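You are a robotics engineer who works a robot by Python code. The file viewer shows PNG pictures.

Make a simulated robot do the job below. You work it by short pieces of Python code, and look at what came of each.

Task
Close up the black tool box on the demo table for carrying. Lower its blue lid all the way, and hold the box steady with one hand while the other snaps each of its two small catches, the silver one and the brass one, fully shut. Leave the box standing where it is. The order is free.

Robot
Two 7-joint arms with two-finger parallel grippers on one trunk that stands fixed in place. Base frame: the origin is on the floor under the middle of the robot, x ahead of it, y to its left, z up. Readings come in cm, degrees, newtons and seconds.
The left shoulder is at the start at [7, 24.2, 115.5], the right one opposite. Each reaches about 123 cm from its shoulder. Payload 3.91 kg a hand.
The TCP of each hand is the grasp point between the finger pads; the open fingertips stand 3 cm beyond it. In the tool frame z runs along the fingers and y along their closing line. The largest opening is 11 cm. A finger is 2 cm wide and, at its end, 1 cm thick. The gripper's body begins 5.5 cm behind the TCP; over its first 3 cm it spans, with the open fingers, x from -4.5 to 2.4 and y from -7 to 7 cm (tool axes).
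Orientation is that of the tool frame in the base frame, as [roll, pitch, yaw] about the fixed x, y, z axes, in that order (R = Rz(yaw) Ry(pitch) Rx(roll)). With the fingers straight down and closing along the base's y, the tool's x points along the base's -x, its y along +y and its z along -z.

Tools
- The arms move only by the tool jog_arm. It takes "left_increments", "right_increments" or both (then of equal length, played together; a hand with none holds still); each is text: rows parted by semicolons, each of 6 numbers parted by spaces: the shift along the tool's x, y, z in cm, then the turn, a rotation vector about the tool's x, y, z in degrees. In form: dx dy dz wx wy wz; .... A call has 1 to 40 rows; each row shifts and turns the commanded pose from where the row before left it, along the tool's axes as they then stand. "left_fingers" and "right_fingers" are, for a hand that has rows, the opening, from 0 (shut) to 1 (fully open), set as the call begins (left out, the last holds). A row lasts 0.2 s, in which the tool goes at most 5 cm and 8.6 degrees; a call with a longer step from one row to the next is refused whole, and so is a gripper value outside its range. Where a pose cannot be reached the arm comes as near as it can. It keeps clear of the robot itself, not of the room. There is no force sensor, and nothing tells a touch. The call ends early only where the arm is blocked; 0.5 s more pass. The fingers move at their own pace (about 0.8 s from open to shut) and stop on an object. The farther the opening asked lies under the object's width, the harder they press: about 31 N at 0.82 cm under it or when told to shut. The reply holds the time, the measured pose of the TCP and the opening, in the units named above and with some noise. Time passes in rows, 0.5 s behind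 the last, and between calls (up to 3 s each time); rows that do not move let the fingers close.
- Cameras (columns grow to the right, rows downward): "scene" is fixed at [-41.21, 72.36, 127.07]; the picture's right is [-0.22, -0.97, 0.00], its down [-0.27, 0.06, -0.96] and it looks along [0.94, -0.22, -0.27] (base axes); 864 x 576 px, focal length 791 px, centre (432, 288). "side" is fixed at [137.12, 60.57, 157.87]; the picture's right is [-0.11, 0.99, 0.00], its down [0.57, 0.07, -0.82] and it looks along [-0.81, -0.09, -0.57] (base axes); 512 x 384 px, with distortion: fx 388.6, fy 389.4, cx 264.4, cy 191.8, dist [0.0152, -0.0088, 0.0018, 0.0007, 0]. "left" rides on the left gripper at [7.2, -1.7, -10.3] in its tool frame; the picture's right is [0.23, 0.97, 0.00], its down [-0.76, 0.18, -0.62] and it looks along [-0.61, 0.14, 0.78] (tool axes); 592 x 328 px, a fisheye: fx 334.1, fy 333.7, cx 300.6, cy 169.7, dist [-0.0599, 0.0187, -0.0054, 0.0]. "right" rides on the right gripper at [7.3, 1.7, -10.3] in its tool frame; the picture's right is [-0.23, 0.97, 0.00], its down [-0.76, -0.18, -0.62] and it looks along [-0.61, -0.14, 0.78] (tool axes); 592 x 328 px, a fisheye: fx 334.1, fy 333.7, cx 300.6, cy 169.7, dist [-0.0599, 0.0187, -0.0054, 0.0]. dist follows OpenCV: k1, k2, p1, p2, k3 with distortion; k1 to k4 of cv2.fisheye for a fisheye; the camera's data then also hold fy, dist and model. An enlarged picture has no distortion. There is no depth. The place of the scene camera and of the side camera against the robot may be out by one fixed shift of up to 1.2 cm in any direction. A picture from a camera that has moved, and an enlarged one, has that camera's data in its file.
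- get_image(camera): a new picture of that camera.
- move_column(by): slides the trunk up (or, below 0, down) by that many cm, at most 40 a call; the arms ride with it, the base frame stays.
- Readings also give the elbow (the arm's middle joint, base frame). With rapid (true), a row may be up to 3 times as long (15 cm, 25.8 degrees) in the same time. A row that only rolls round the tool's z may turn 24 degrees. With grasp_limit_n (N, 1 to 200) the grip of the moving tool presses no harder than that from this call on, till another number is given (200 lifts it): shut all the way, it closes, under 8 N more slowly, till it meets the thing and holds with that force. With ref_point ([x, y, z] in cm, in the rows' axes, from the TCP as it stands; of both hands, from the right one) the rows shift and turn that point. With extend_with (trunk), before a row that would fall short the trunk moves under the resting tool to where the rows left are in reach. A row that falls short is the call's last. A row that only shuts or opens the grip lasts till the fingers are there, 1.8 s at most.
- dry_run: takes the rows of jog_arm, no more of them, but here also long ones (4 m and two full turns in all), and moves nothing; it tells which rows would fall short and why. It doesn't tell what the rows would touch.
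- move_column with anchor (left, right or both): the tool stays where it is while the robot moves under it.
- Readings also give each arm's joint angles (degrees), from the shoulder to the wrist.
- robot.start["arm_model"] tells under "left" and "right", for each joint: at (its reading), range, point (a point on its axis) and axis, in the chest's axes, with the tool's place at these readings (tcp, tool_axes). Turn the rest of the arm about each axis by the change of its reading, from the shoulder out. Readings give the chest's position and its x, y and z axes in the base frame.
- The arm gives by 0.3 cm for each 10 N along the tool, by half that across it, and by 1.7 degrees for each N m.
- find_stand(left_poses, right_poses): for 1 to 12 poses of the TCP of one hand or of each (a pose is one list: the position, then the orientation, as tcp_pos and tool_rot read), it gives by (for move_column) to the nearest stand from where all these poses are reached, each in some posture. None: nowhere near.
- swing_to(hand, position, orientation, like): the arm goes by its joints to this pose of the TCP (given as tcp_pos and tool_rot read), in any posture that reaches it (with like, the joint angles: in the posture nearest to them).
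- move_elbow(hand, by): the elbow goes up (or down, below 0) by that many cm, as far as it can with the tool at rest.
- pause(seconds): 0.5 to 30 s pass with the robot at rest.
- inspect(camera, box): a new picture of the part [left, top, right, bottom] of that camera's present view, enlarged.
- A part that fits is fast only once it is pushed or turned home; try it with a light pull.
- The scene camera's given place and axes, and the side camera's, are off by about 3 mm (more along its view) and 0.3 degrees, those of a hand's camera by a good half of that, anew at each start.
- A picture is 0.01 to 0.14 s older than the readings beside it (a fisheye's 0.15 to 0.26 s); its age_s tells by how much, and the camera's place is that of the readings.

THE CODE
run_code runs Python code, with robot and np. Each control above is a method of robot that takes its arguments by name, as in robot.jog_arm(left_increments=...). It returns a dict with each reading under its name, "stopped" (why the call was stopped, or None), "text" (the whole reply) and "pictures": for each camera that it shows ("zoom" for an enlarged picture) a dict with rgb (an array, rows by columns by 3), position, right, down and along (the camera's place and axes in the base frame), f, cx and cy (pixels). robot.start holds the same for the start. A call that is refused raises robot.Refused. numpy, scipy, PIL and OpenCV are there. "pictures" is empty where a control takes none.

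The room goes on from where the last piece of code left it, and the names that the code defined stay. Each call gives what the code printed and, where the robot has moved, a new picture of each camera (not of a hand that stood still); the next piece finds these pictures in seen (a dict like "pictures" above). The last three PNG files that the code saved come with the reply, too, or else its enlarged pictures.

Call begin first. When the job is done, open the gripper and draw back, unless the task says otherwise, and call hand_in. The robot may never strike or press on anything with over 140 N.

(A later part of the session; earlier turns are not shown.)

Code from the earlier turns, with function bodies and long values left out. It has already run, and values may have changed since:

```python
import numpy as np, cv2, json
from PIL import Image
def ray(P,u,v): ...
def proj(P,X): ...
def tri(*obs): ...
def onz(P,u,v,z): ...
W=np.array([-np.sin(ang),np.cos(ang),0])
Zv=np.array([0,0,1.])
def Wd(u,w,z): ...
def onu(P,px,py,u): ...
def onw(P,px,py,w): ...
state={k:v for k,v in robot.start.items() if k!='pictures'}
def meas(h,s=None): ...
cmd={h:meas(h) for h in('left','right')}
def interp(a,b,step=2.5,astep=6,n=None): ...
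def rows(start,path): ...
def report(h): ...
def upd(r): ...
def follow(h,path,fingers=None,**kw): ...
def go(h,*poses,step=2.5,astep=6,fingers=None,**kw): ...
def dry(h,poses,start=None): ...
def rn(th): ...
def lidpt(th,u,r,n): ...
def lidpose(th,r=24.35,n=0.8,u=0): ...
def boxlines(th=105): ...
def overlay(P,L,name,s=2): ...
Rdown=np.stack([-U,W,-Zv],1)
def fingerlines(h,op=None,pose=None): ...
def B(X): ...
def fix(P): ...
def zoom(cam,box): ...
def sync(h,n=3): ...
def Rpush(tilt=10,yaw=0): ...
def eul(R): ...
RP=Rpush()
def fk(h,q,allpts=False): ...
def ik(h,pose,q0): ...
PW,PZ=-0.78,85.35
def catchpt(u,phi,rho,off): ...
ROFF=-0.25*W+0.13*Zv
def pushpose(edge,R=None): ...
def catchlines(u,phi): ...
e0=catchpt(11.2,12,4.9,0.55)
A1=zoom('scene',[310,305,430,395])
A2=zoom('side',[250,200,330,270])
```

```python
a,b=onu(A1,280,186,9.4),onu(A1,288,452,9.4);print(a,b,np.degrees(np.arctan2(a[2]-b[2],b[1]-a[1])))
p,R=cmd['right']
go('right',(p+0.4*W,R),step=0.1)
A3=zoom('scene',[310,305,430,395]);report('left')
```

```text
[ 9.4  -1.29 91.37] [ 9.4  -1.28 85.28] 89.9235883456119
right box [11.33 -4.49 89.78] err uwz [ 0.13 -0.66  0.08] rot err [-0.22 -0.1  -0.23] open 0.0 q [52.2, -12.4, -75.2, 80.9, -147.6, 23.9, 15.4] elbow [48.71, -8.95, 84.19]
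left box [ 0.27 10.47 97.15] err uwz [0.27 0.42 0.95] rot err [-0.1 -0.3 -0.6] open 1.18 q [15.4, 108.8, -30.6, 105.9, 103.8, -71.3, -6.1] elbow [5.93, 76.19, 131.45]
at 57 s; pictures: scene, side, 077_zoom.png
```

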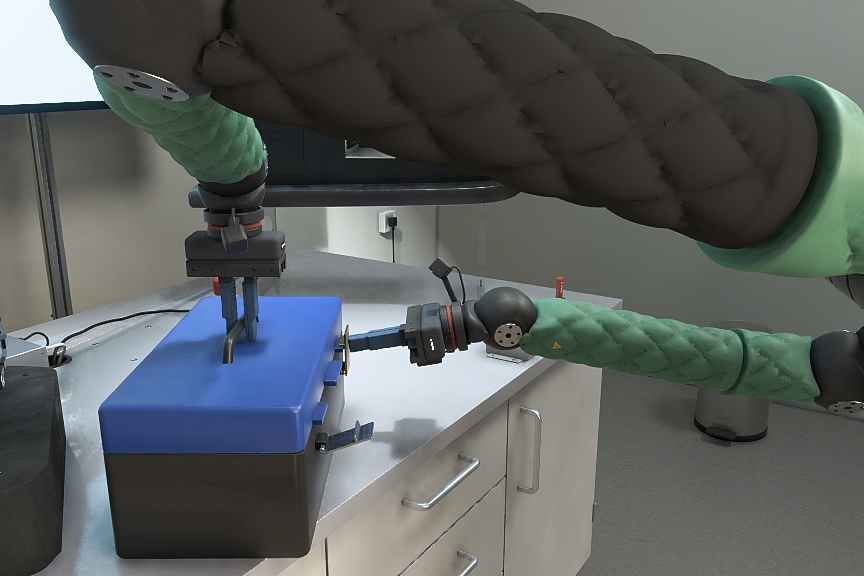

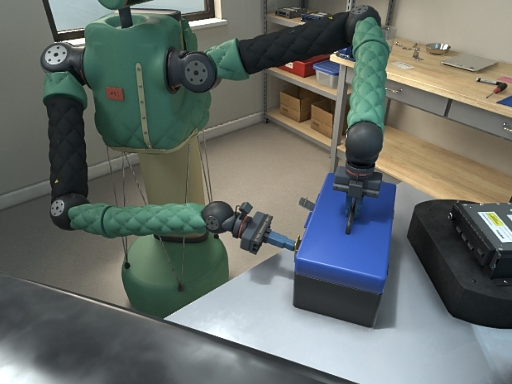

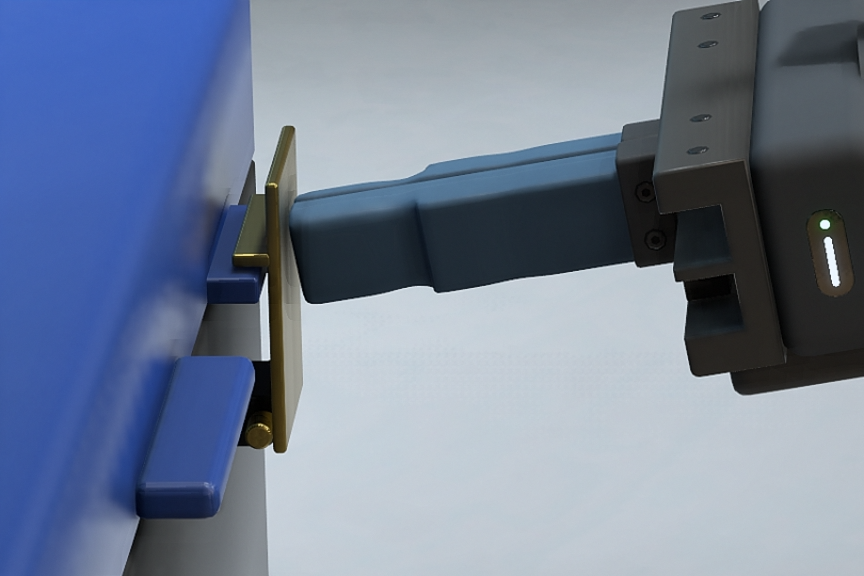

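```python
p,R=cmd['right']
go('right',(p-1.0*W,R),step=0.3)
go('right',(Wd(11.2,-14,89.7),RP),step=2)
A3=zoom('scene',[300,305,420,465])
e0=catchpt(-11.2,12,4.9,0.55)
dry('right',[(Wd(-11.2,-14,88),RP),pushpose(e0-4*W),pushpose(e0),pushpose(catchpt(-11.2,90,4.8,0))])
go('right',(Wd(-11.2,-14,88),RP),pushpose(e0-4*W),step=2)
A1=zoom('scene',[300,390,450,490]);A2=zoom('side',[255,165,335,235])
overlay(A1,catchlines(-11.2,19.4)+fingerlines('right'),'a1.png',s=1)
overlay(A2,catchlines(-11.2,19.4)+fingerlines('right'),'a2.png',s=1.5)
Image.fromarray(A3['rgb']).save('a3.png')
report('left')
```

```text
right box [11.25 -5.09 89.79] err uwz [ 0.05 -0.26  0.09] rot err [-0.22 -0.1  -0.19] open 0.0 q [52.1, -11.6, -75.3, 82.1, -148.0, 24.2, 16.1] elbow [48.68, -9.81, 83.85]
right box [ 11.39 -14.26  89.83] err uwz [ 0.19 -0.26  0.13] rot err [-0.22 -0.1  -0.19] open 0.0 q [49.3, -2.6, -74.3, 95.3, -149.8, 28.1, 17.8] elbow [48.46, -18.64, 81.04]
right hand would fall short: row 1, 2, 3, 4 (row 1: the arm would meet the robot's body; short by 6.3 cm and 0.0 degrees; another posture of the arm reaches the last pose; with extend_with the robot looks for a place from which the rows are in reach)
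right box [ -4.94 -14.37  88.64] err uwz [ 6.26 -1.83  3.26] rot err [-0.22 -0.1  -0.19] open 0.0 q [29.3, -10.2, -71.6, 103.9, -164.3, 40.4, 10.9] elbow [33.78, -11.1, 70.41]
left box [ 0.27 10.47 97.14] err uwz [0.27 0.42 0.94] rot err [-0.1 -0.3 -0.6] open 1.18 q [15.2, 108.6, -30.3, 105.9, 103.5, -71.4, -5.9] elbow [6.19, 76.28, 131.5]
at 63 s; pictures: scene, right, side, a1.png, a2.png, a3.png
```

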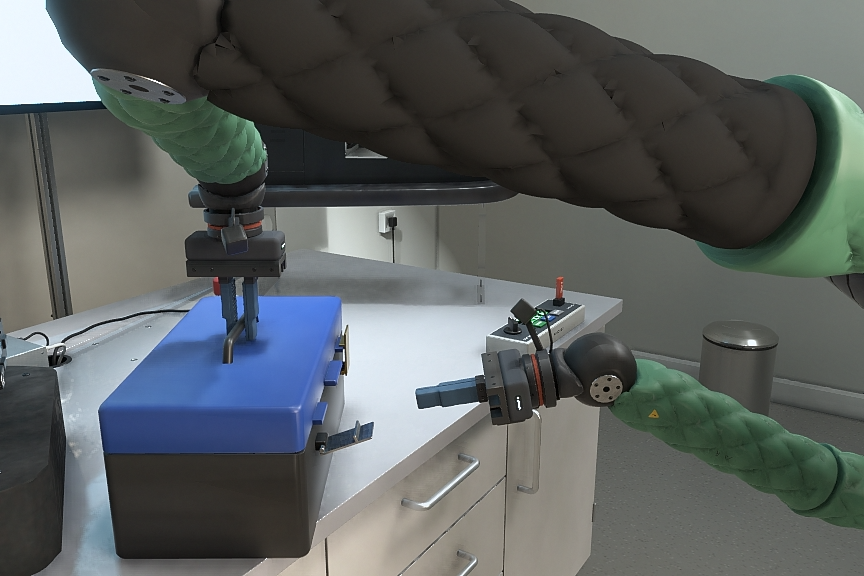

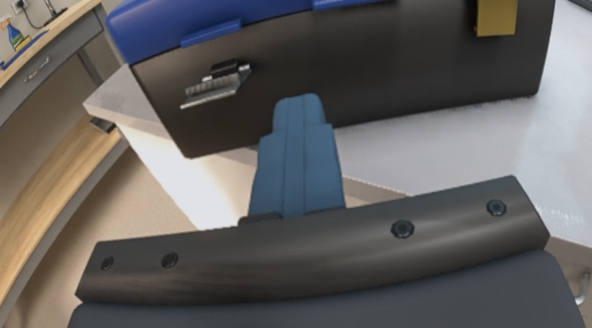

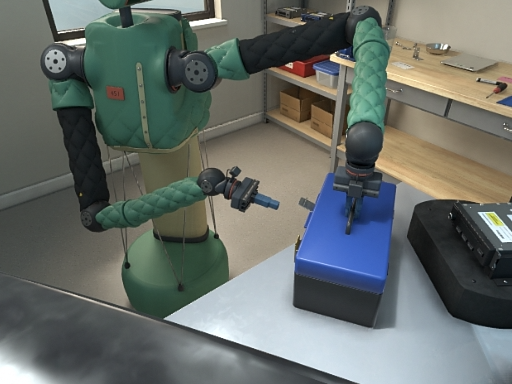

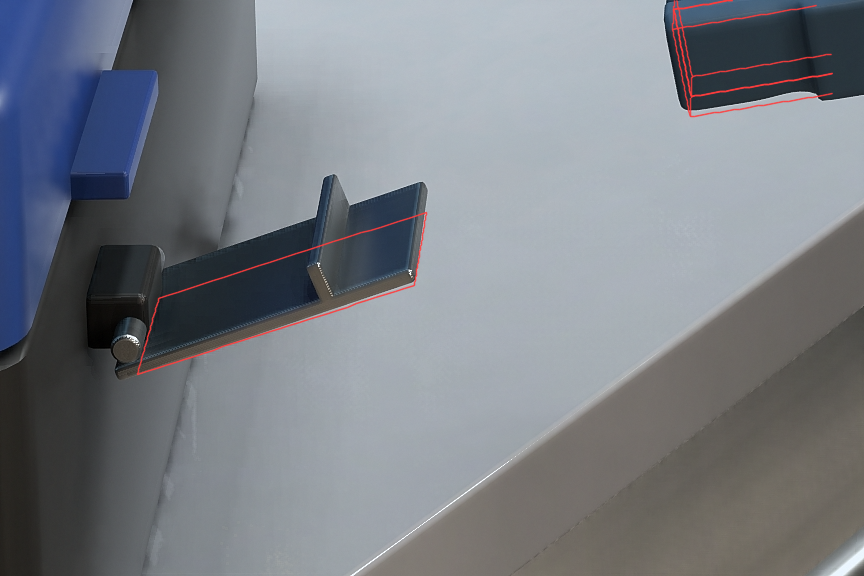

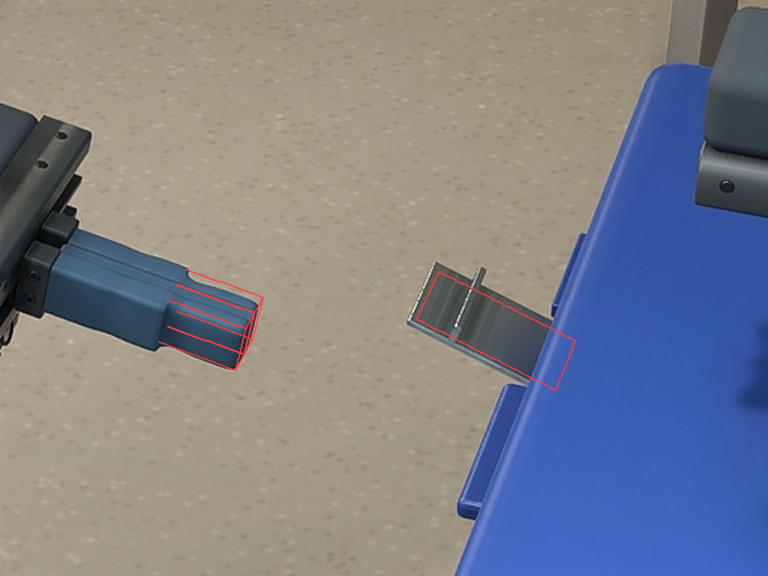

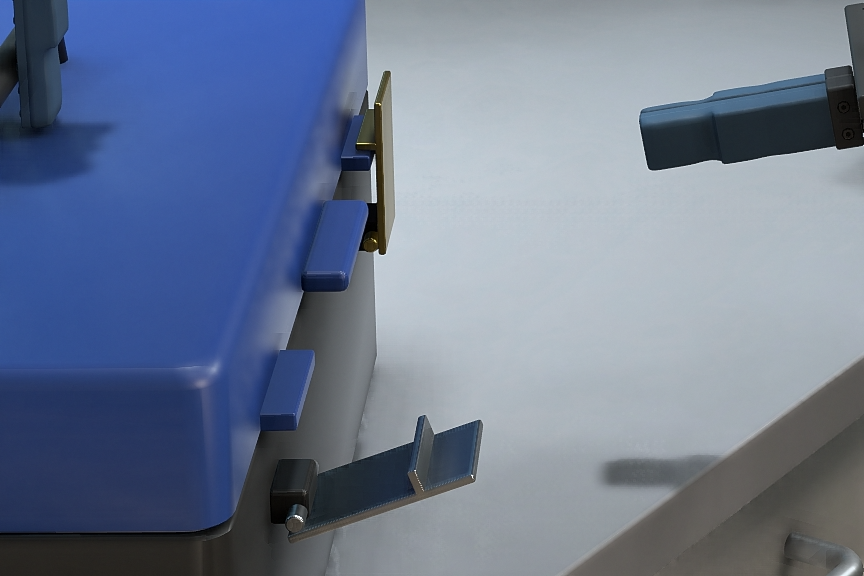

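```python
r=robot.move_elbow(hand='right',by=25);upd(r);print(r['text'])
cmd['right']=meas('right');ROFF=np.zeros(3)
dry('right',[(Wd(-11.2,-14,88),RP),pushpose(e0-4*W),pushpose(e0),pushpose(catchpt(-11.2,55,4.8,0.6)),pushpose(catchpt(-11.2,90,4.8,0))])
report('left')
```

```text
clock: 63.4
left_tcp_pos: [54.61, 75.15, 96.89]
left_tool_rot: [179.9, 0.3, 167.5]
left_gripper_width: 1.18
left_joint angles: [15.2, 108.6, -30.3, 105.9, 103.6, -71.4, -6.0]
left_elbow: [5.98, 76.32, 131.36]
right_tcp_pos: [43.92, 52.14, 88.38]
right_tool_rot: [178.8, -79.8, 78.1]
right_gripper_width: 0.0
right_joint angles: [29.3, -10.2, -71.6, 103.9, -164.3, 40.3, 11.0]
right_elbow: [33.95, -11.29, 70.18]
right hand out of reach, approached as far as the arm can: row 1
trunk travel left (down, up): [-60.0, 34.0]
chest position: [0.41, 0.8, 115.39]
chest axes: [[1.0, 0.0, -0.0044], [-0.0001, 1.0, -0.0061], [0.0044, 0.0061, 1.0]]
right hand would fall short: row 1, 2, 3, 4, 5 (row 1: the arm would meet the robot's body; short by 6.3 cm and 0.0 degrees; another posture of the arm reaches the last pose; with extend_with the robot looks for a place from which the rows are in reach)
left box [ 0.27 10.47 97.14] err uwz [0.27 0.42 0.94] rot err [-0.1 -0.3 -0.6] open 1.18 q [15.2, 108.6, -30.3, 105.9, 103.6, -71.4, -6.0] elbow [5.98, 76.32, 131.36]
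at 63 s; pictures: scene, side
```

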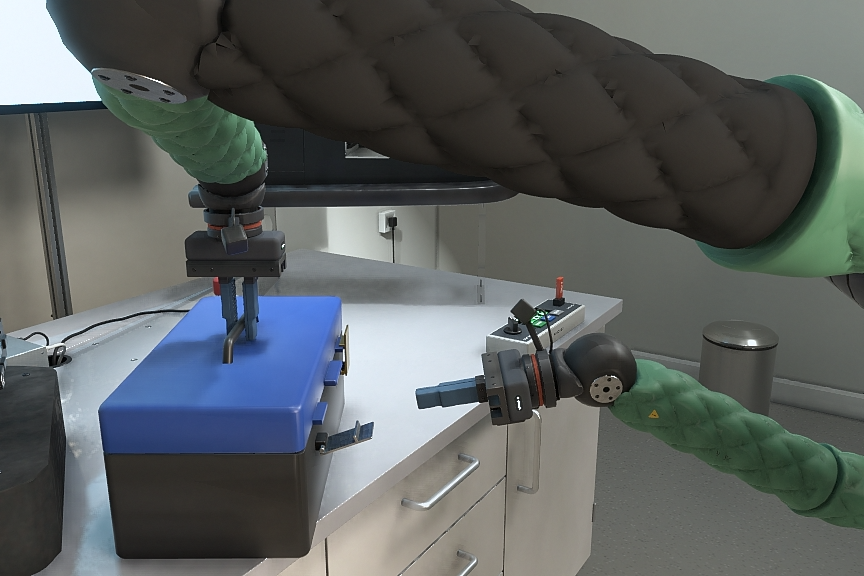

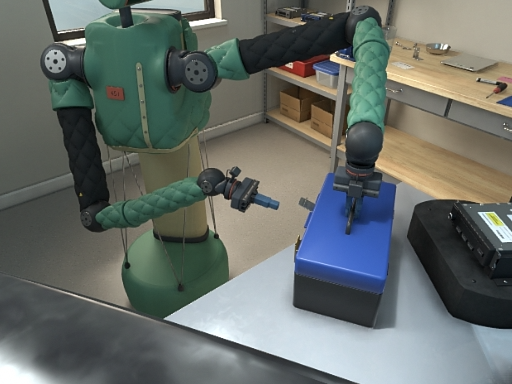

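```python
free=(Wd(6,-30,106),RP)
r=dry('right',[(Wd(3,-20,95),RP),free])
if 'every row is in reach' in r['text']:
    go('right',(Wd(3,-20,95),RP),free,step=2.5)
    q,e=ik('right',free,np.array([92,-4,-112,99,-23,-30,-60.]));print(q,e,fk('right',q,True)[2][3])
    qa=np.array(state['right_joint angles'])
    for s in np.linspace(0,1,7):
        p,R=fk('right',qa+(q-qa)*s);print(B(p+3*R[:,2]))
    for ps in (pushpose(e0-4*W),pushpose(catchpt(-11.2,90,4.8,0))):
        q2,e=ik('right',ps,q);print(q2,e,fk('right',q2,True)[2][3])
```

```text
every row is in reach
right box [  5.99 -29.83 105.99] err uwz [-0.01  0.17 -0.01] rot err [-0.08  0.1   0.17] open 0.0 q [42.5, 1.2, -58.7, 122.9, -146.0, 54.7, 14.1] elbow [44.82, -22.07, 76.76]
[ 106.36    7.54 -111.36  121.75  -14.33  -34.79  -60.83] 0.0002849932827671693 [ 58.97 -27.8  129.57]
[  5.21 -27.51 106.05]
[ -6.35 -26.82 109.28]
[-13.67 -28.4  110.81]
[-16.01 -29.23 111.38]
[-13.45 -28.11 110.69]
[ -6.   -26.37 108.4 ]
[  6.   -27.05 105.48]
[  85.46  -20.   -117.56  100.87  -19.34  -47.06  -65.51] 0.000353540368374561 [ 56.14  -2.56 109.96]
[  63.61  -20.    -97.83   89.94   -5.3   -36.14 -106.67] 0.00493999919993003 [50.95 -2.21 93.12]
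at 66 s; pictures: scene, right, side
```

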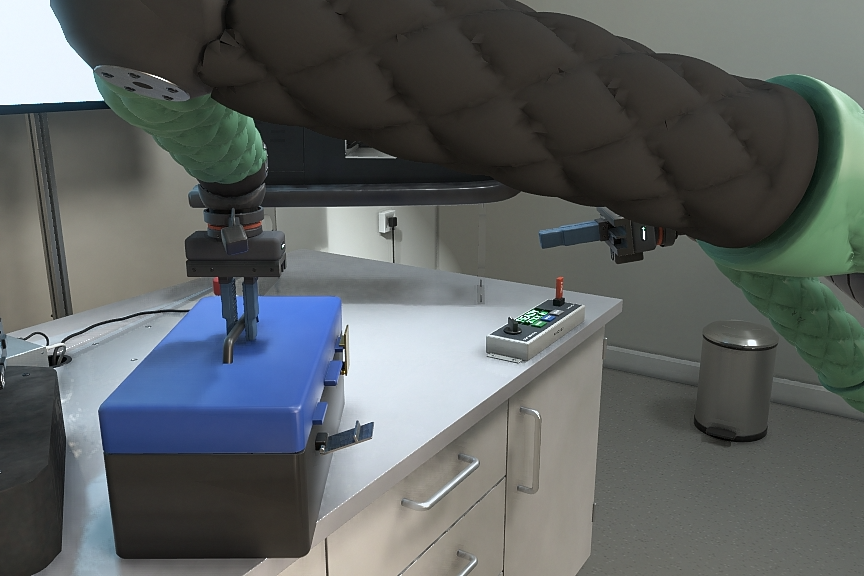

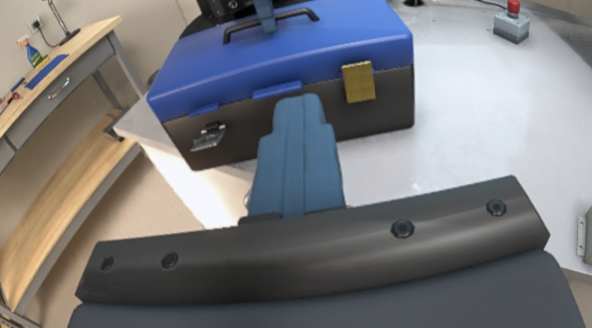

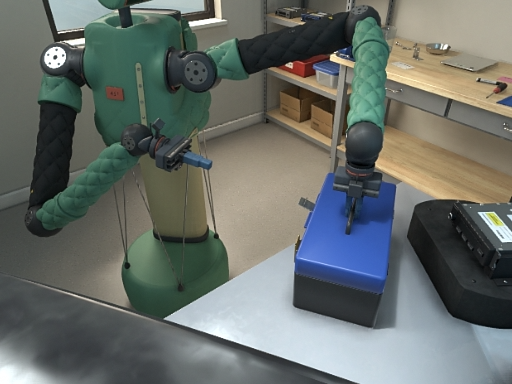

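```python
q,e=ik('right',free,np.array([80,10,-88,122,5,-35,-105.]));print(q,e,fk('right',q,True)[2][3])
for s in np.linspace(0,1,7):
    p,R=fk('right',qa+(q-qa)*s);print(B(p+3*R[:,2]))
try:
    r=robot.swing_to(hand='right',position=[float(x) for x in free[0]],orientation=eul(RP),like=[float(x) for x in q]);upd(r)
    cmd['right']=free;report('right');report('left')
    dry('right',[(Wd(-11.2,-16,90),RP),pushpose(e0-4*W),pushpose(e0),pushpose(catchpt(-11.2,55,4.8,0.6)),pushpose(catchpt(-11.2,90,4.8,0))])
except robot.Refused as ex: print(ex)
```

```text
[  83.43   12.32  -92.25  121.76   11.08  -34.04 -105.48] 0.00011888809970253123 [ 60.   -32.07 109.36]
[  5.21 -27.51 106.05]
[ -4.58 -27.94 109.21]
[ -9.9  -29.99 112.79]
[-10.36 -30.65 115.82]
[ -6.91 -29.01 116.33]
[ -0.95 -26.77 112.78]
[  6.   -27.05 105.48]
right box [  5.99 -30.03 105.95] err uwz [-0.01 -0.03 -0.05] rot err [ 0.   -0.1   0.04] open 0.0 q [84.2, 12.5, -92.8, 123.0, 9.9, -35.0, -104.0] elbow [60.14, -32.47, 110.29]
left box [ 0.27 10.46 97.12] err uwz [0.27 0.41 0.92] rot err [-0.1 -0.3 -0.6] open 1.18 q [14.9, 108.9, -30.7, 105.9, 103.8, -70.6, -6.2] elbow [5.66, 75.92, 131.66]
every row is in reach
at 71 s; pictures: scene, side
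```

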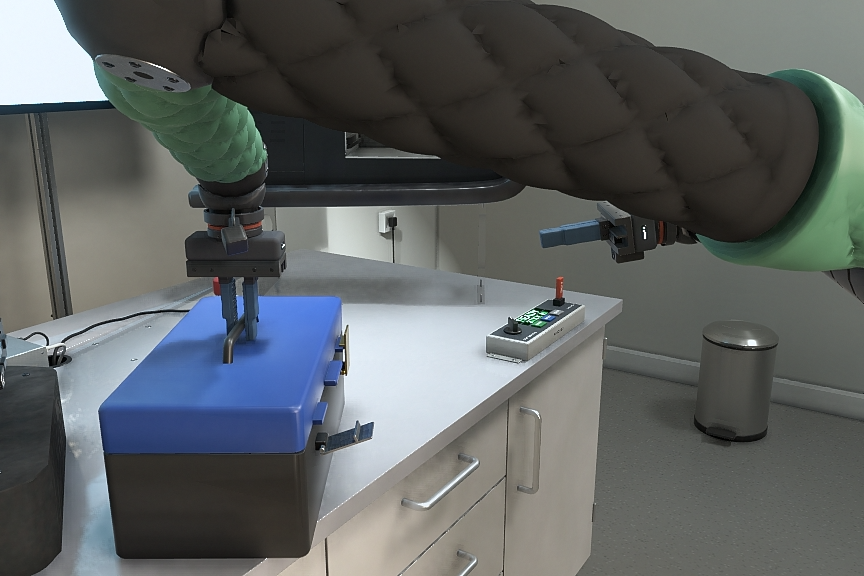

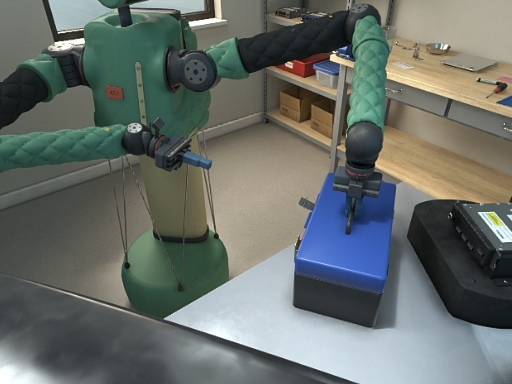

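```python
PW=-0.68
e0=catchpt(-11.1,12,4.9,0.55)
go('right',(Wd(-11.1,-16,90),RP),pushpose(e0-4*W),step=2)
if np.linalg.norm(meas('right')[0]-cmd['right'][0])<0.6:
    go('right',pushpose(e0),step=0.8)
A1=zoom('scene',[300,390,450,490]);A2=zoom('side',[255,165,335,235])
report('left')
```

```text
right box [-11.21 -12.71  85.53] err uwz [-0.11 -0.02  0.02] rot err [ 0.1 -0.  -0. ] open 0.0 q [61.5, -11.5, -101.3, 102.1, -12.0, -40.5, -103.5] elbow [52.75, -9.87, 89.74]
right box [-11.1   -8.76  85.68] err uwz [-0.   -0.07  0.17] rot err [ 0.1  -0.1   0.04] open 0.0 q [61.9, -15.0, -100.9, 96.6, -11.1, -38.5, -103.1] elbow [51.95, -6.68, 90.45]
left box [ 0.27 10.45 97.11] err uwz [0.27 0.4  0.91] rot err [-0.1 -0.3 -0.6] open 1.18 q [14.9, 109.0, -30.2, 106.1, 103.9, -71.1, -6.0] elbow [5.92, 76.11, 131.33]
at 76 s; pictures: scene, right, side, 098_zoom.png, 099_zoom.png
```

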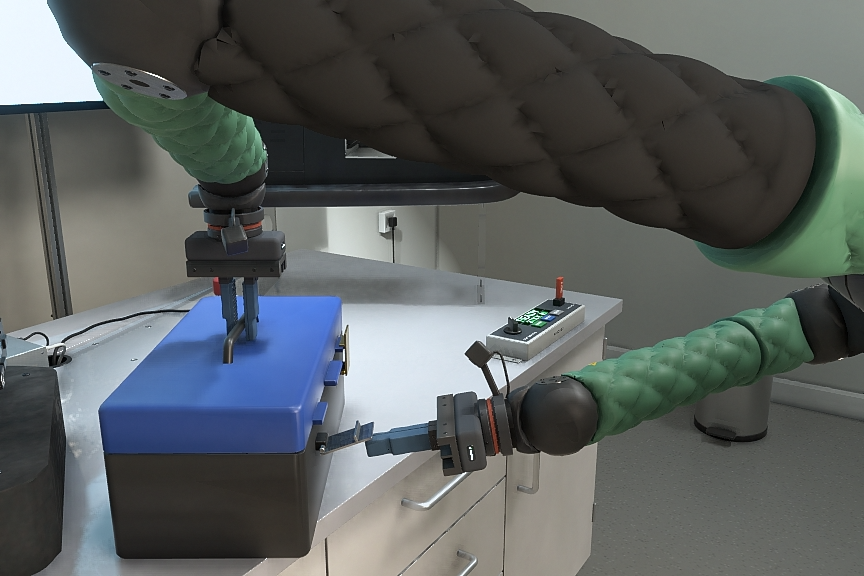

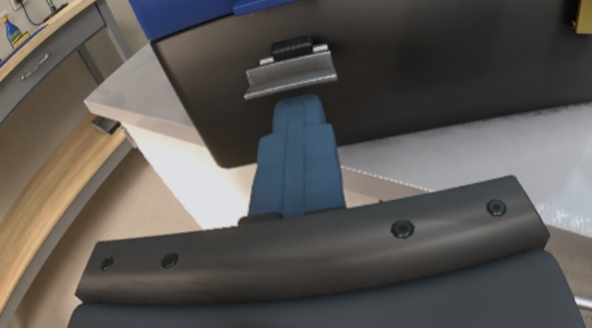

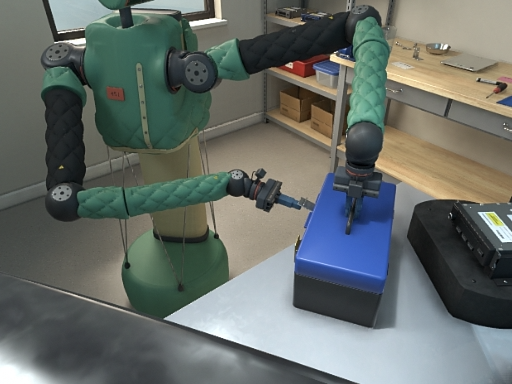

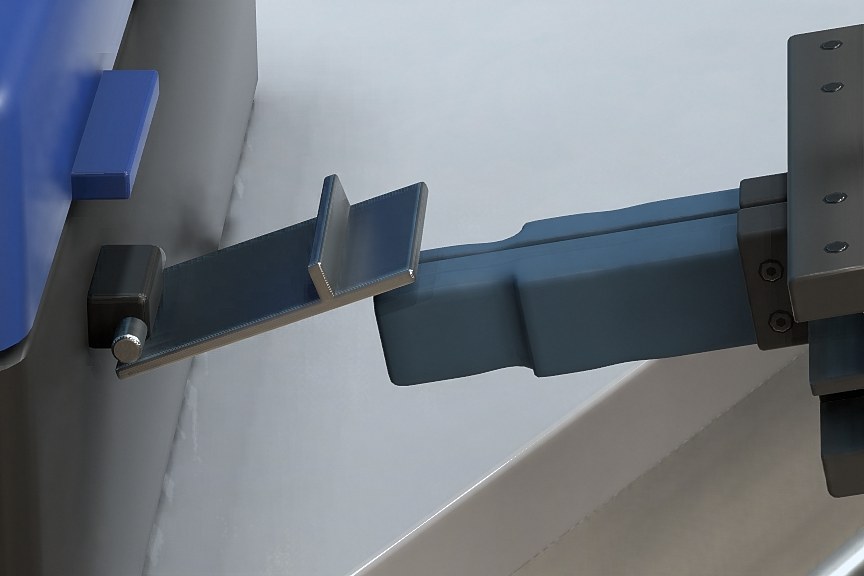

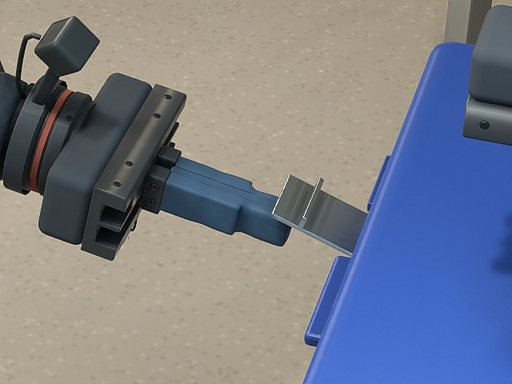

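```python
follow('right',[pushpose(catchpt(-11.1,ph,4.8,0.6)) for ph in list(np.linspace(15,70,16))+list(np.linspace(72,90,10))])
A1=zoom('scene',[280,370,400,465]);A2=zoom('side',[270,165,350,235])
report('left')
```

```text
right box [-11.16  -4.77  89.75] err uwz [-0.06 -0.39 -0.08] rot err [ 0.2  -0.3   0.02] open 0.0 q [66.0, -19.2, -99.2, 92.8, -6.3, -37.9, -103.3] elbow [52.07, -3.09, 94.64]
left box [ 0.28 10.46 97.1 ] err uwz [0.28 0.41 0.9 ] rot err [-0.1 -0.3 -0.6] open 1.18 q [14.9, 109.0, -30.3, 106.0, 103.9, -71.1, -6.1] elbow [5.92, 76.11, 131.33]
at 82 s; pictures: scene, right, side, 102_zoom.png, 103_zoom.png
```

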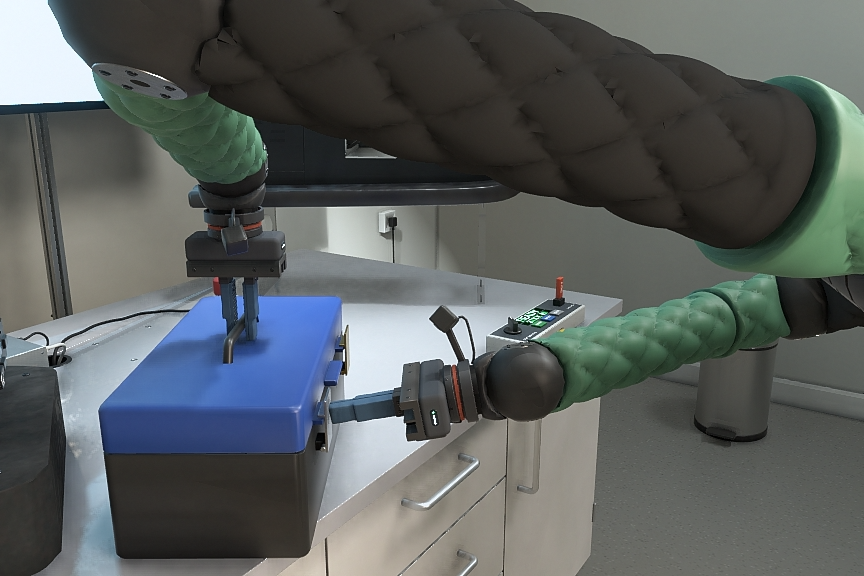

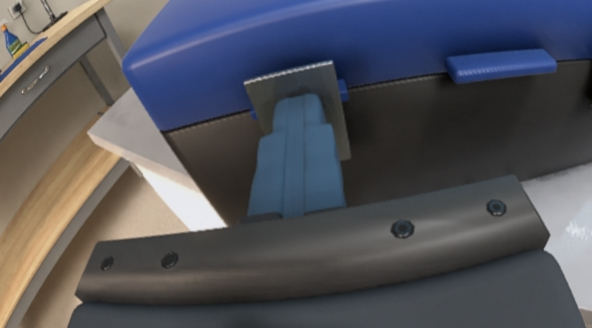

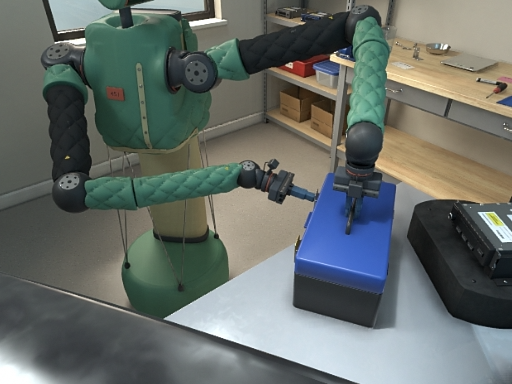

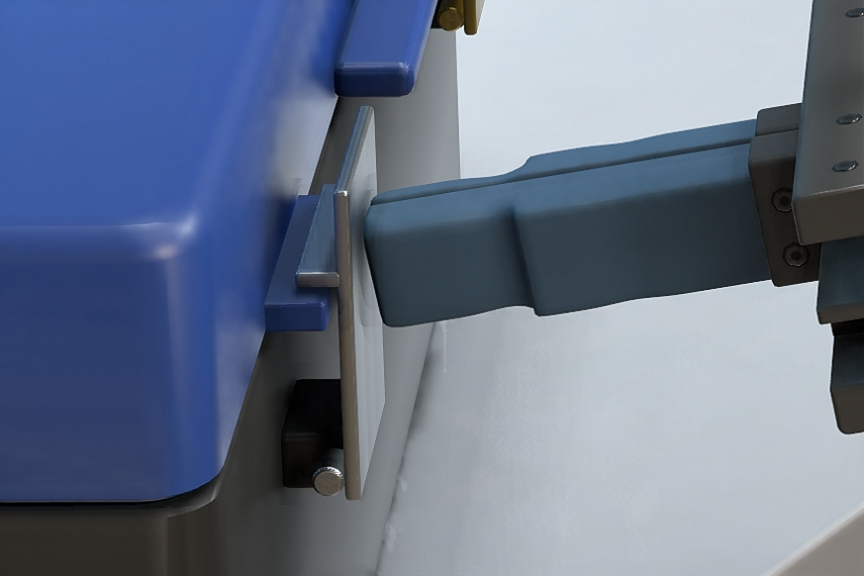

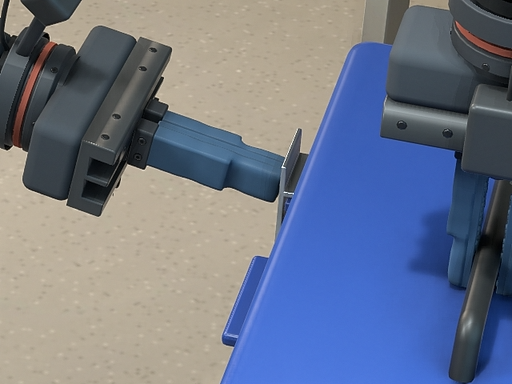

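```python
a,b=onu(A1,341,191,-13),onu(A1,353,498,-13);print(a,b,np.degrees(np.arctan2(a[2]-b[2],b[1]-a[1])))
p,R=cmd['right']
go('right',(p+0.2*W,R),step=0.1)
A2=zoom('scene',[280,370,400,465]);report('left')
go('right',(p-1.0*W,R),step=0.3)
go('right',(Wd(-8,-16,91),RP),(Wd(0,-24,98),RP),step=2)
A3=zoom('scene',[280,370,400,465])
```

```text
[-13.    -1.37  91.4 ] [-13.    -1.36  85.27] 89.93741764518631
right box [-11.13  -4.65  89.9 ] err uwz [-0.03 -0.47  0.07] rot err [ 0.3  -0.3  -0.02] open 0.0 q [66.1, -19.3, -99.2, 92.6, -6.1, -37.8, -103.3] elbow [52.18, -2.94, 94.81]
left box [ 0.2  10.54 97.1 ] err uwz [0.2  0.49 0.9 ] rot err [-0.2 -0.2 -0.3] open 1.18 q [14.9, 108.9, -30.2, 106.0, 103.8, -71.1, -6.3] elbow [5.92, 76.11, 131.33]
right box [-10.99  -5.39  89.85] err uwz [ 0.11 -0.    0.02] rot err [ 0.   -0.1   0.04] open 0.0 q [66.1, -18.5, -99.1, 93.9, -6.5, -38.5, -103.2] elbow [52.39, -3.54, 94.57]
right box [ -0.06 -24.03  98.02] err uwz [-0.06 -0.03  0.02] rot err [ 0.   -0.1   0.04] open 0.0 q [75.9, 3.6, -95.9, 118.0, 0.8, -39.4, -103.5] elbow [59.49, -23.74, 101.79]
at 87 s; pictures: scene, right, side, 106_zoom.png, 109_zoom.png
```

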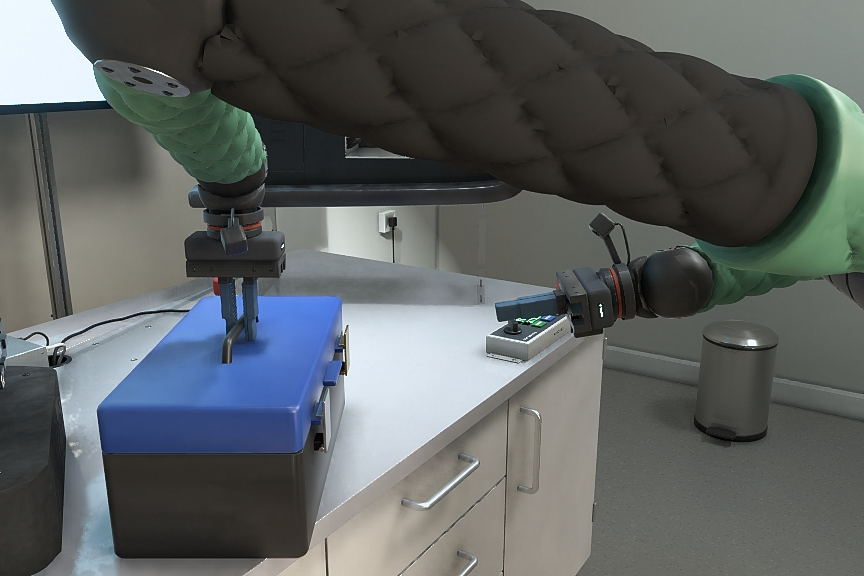

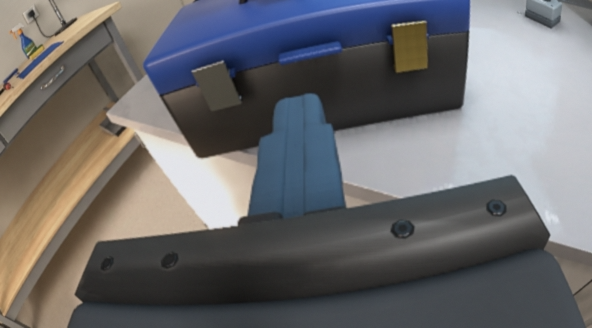

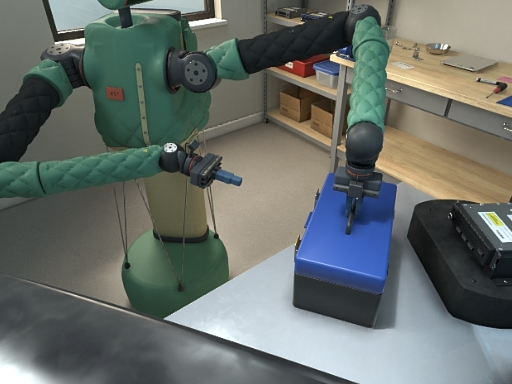

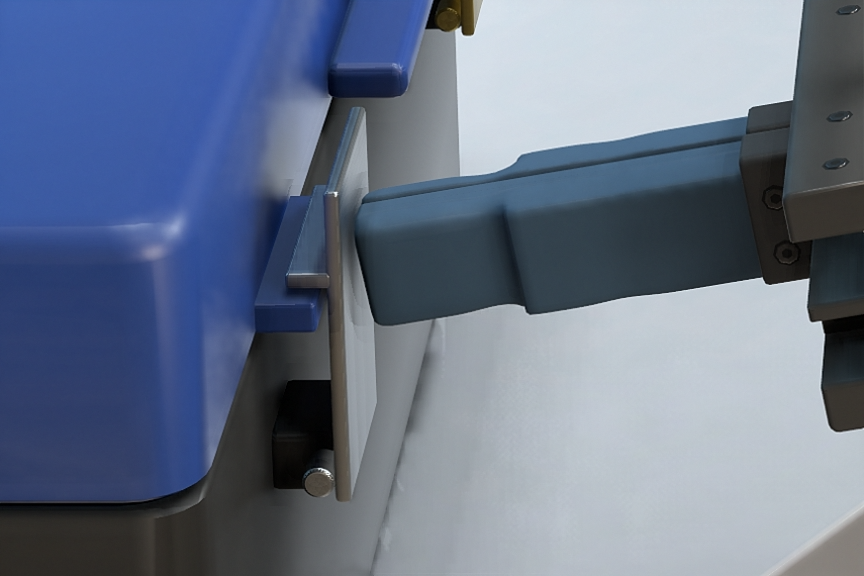

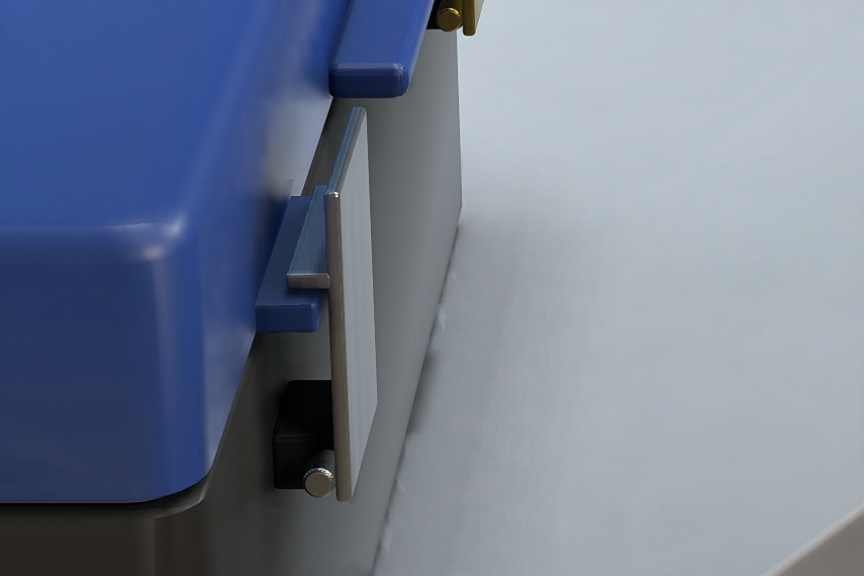

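```python
go('left',(Wd(0,10.3,96.9),Rdown),step=0.25)
follow('left',[cmd['left']]*4,fingers=0.5)
go('left',(Wd(0,10.3,104),Rdown),step=1.2)
go('left',(Wd(-2,8,120),Rdown),step=2.5,fingers=1)
go('right',(Wd(0,-28,102),RP),step=1,fingers=1)
robot.pause(seconds=3)
F1=zoom('scene',[290,315,390,465]);F2=zoom('side',[270,150,420,335])
Image.fromarray(F1['rgb']).save('f1.png');Image.fromarray(F2['rgb']).save('f2.png')
F3=zoom('scene',[70,270,400,576]);overlay(F3,boxlines(0),'f3.png',s=1)
```

```text
left box [ 0.2  10.53 97.08] err uwz [0.2  0.23 0.18] rot err [-0.  -0.2 -0.5] open 1.18 q [15.2, 109.1, -30.6, 106.0, 104.1, -71.0, -6.5] elbow [5.58, 75.95, 131.78]
left box [ 0.21 10.54 96.93] err uwz [0.21 0.24 0.03] rot err [ 0.2 -0.2 -0.3] open 5.51 q [15.2, 109.0, -30.7, 106.0, 104.2, -71.0, -6.6] elbow [5.58, 75.95, 131.78]
left box [  0.21  10.55 103.91] err uwz [ 0.21  0.25 -0.09] rot err [ 0.2 -0.2 -0.3] open 5.51 q [17.6, 111.4, -27.3, 105.3, 107.7, -76.5, -7.7] elbow [4.53, 75.26, 133.64]
left box [ -1.9    8.16 120.07] err uwz [0.1  0.16 0.07] rot err [ 0.2 -0.1 -0.4] open 10.98 q [21.6, 118.7, -19.8, 104.1, 116.8, -87.2, -9.4] elbow [1.15, 72.22, 139.96]
right box [  0.05 -28.01 102.09] err uwz [ 0.05 -0.01  0.09] rot err [-0.08  0.1   0.21] open 10.98 q [79.0, 7.0, -94.0, 123.7, 4.4, -41.5, -103.6] elbow [60.21, -26.9, 104.79]
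at 97 s; pictures: scene, right, left, side, f1.png, f2.png, f3.png
```

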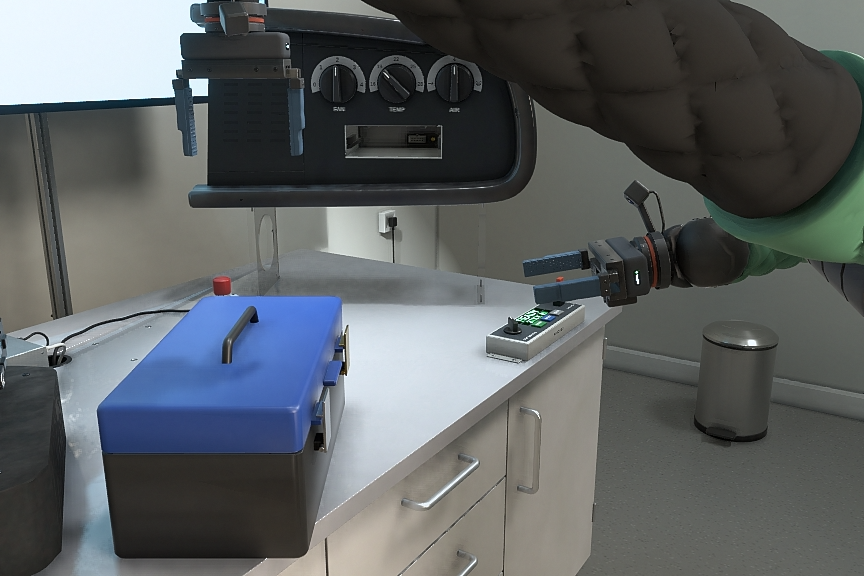

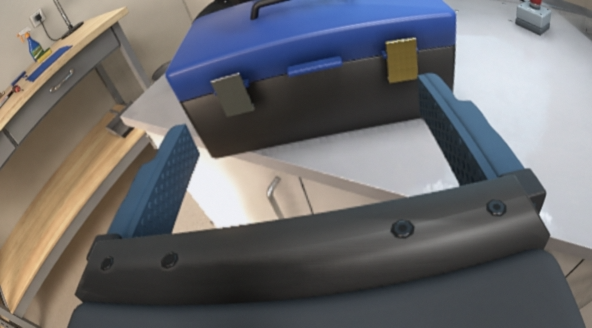

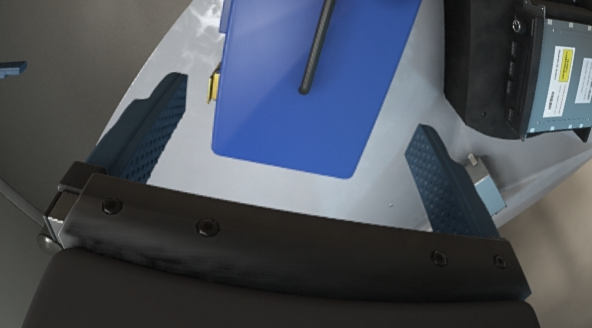

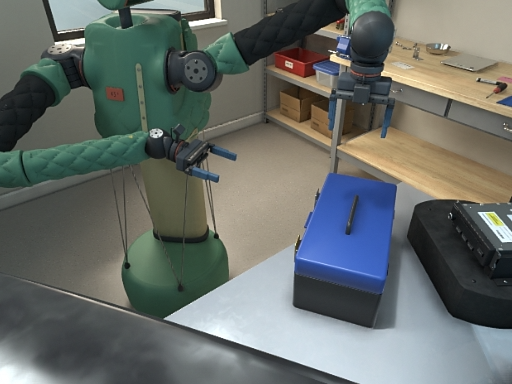

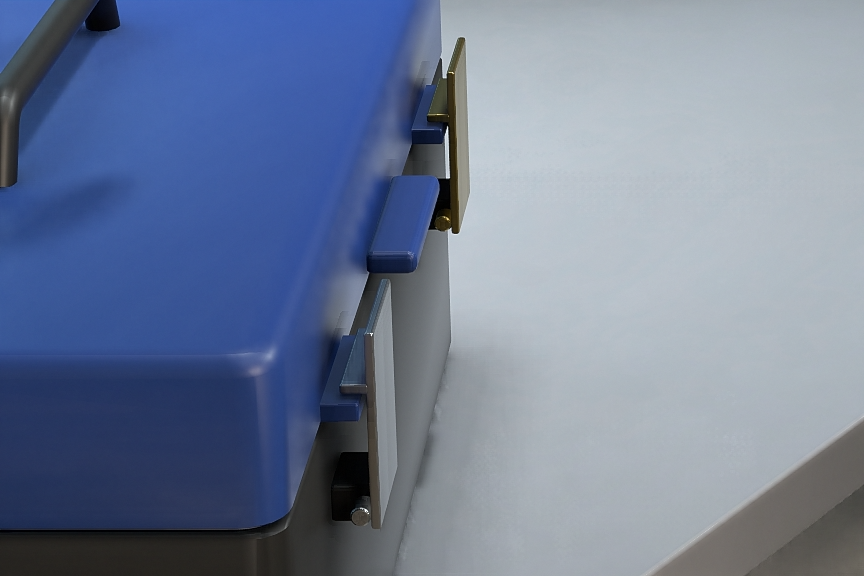

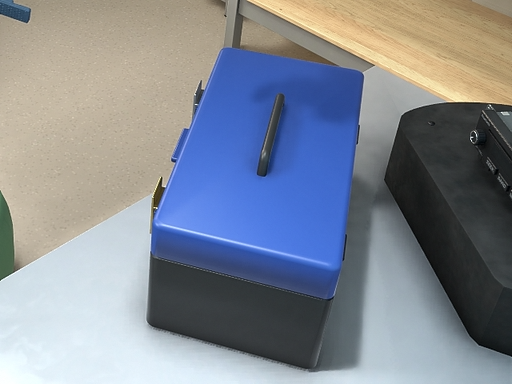

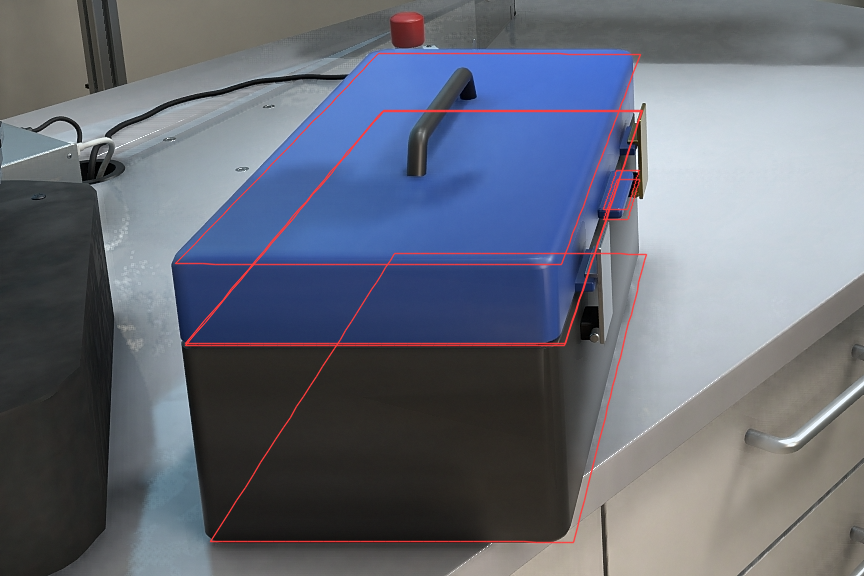

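Request:
hand_in()

```text
Handed in.
```

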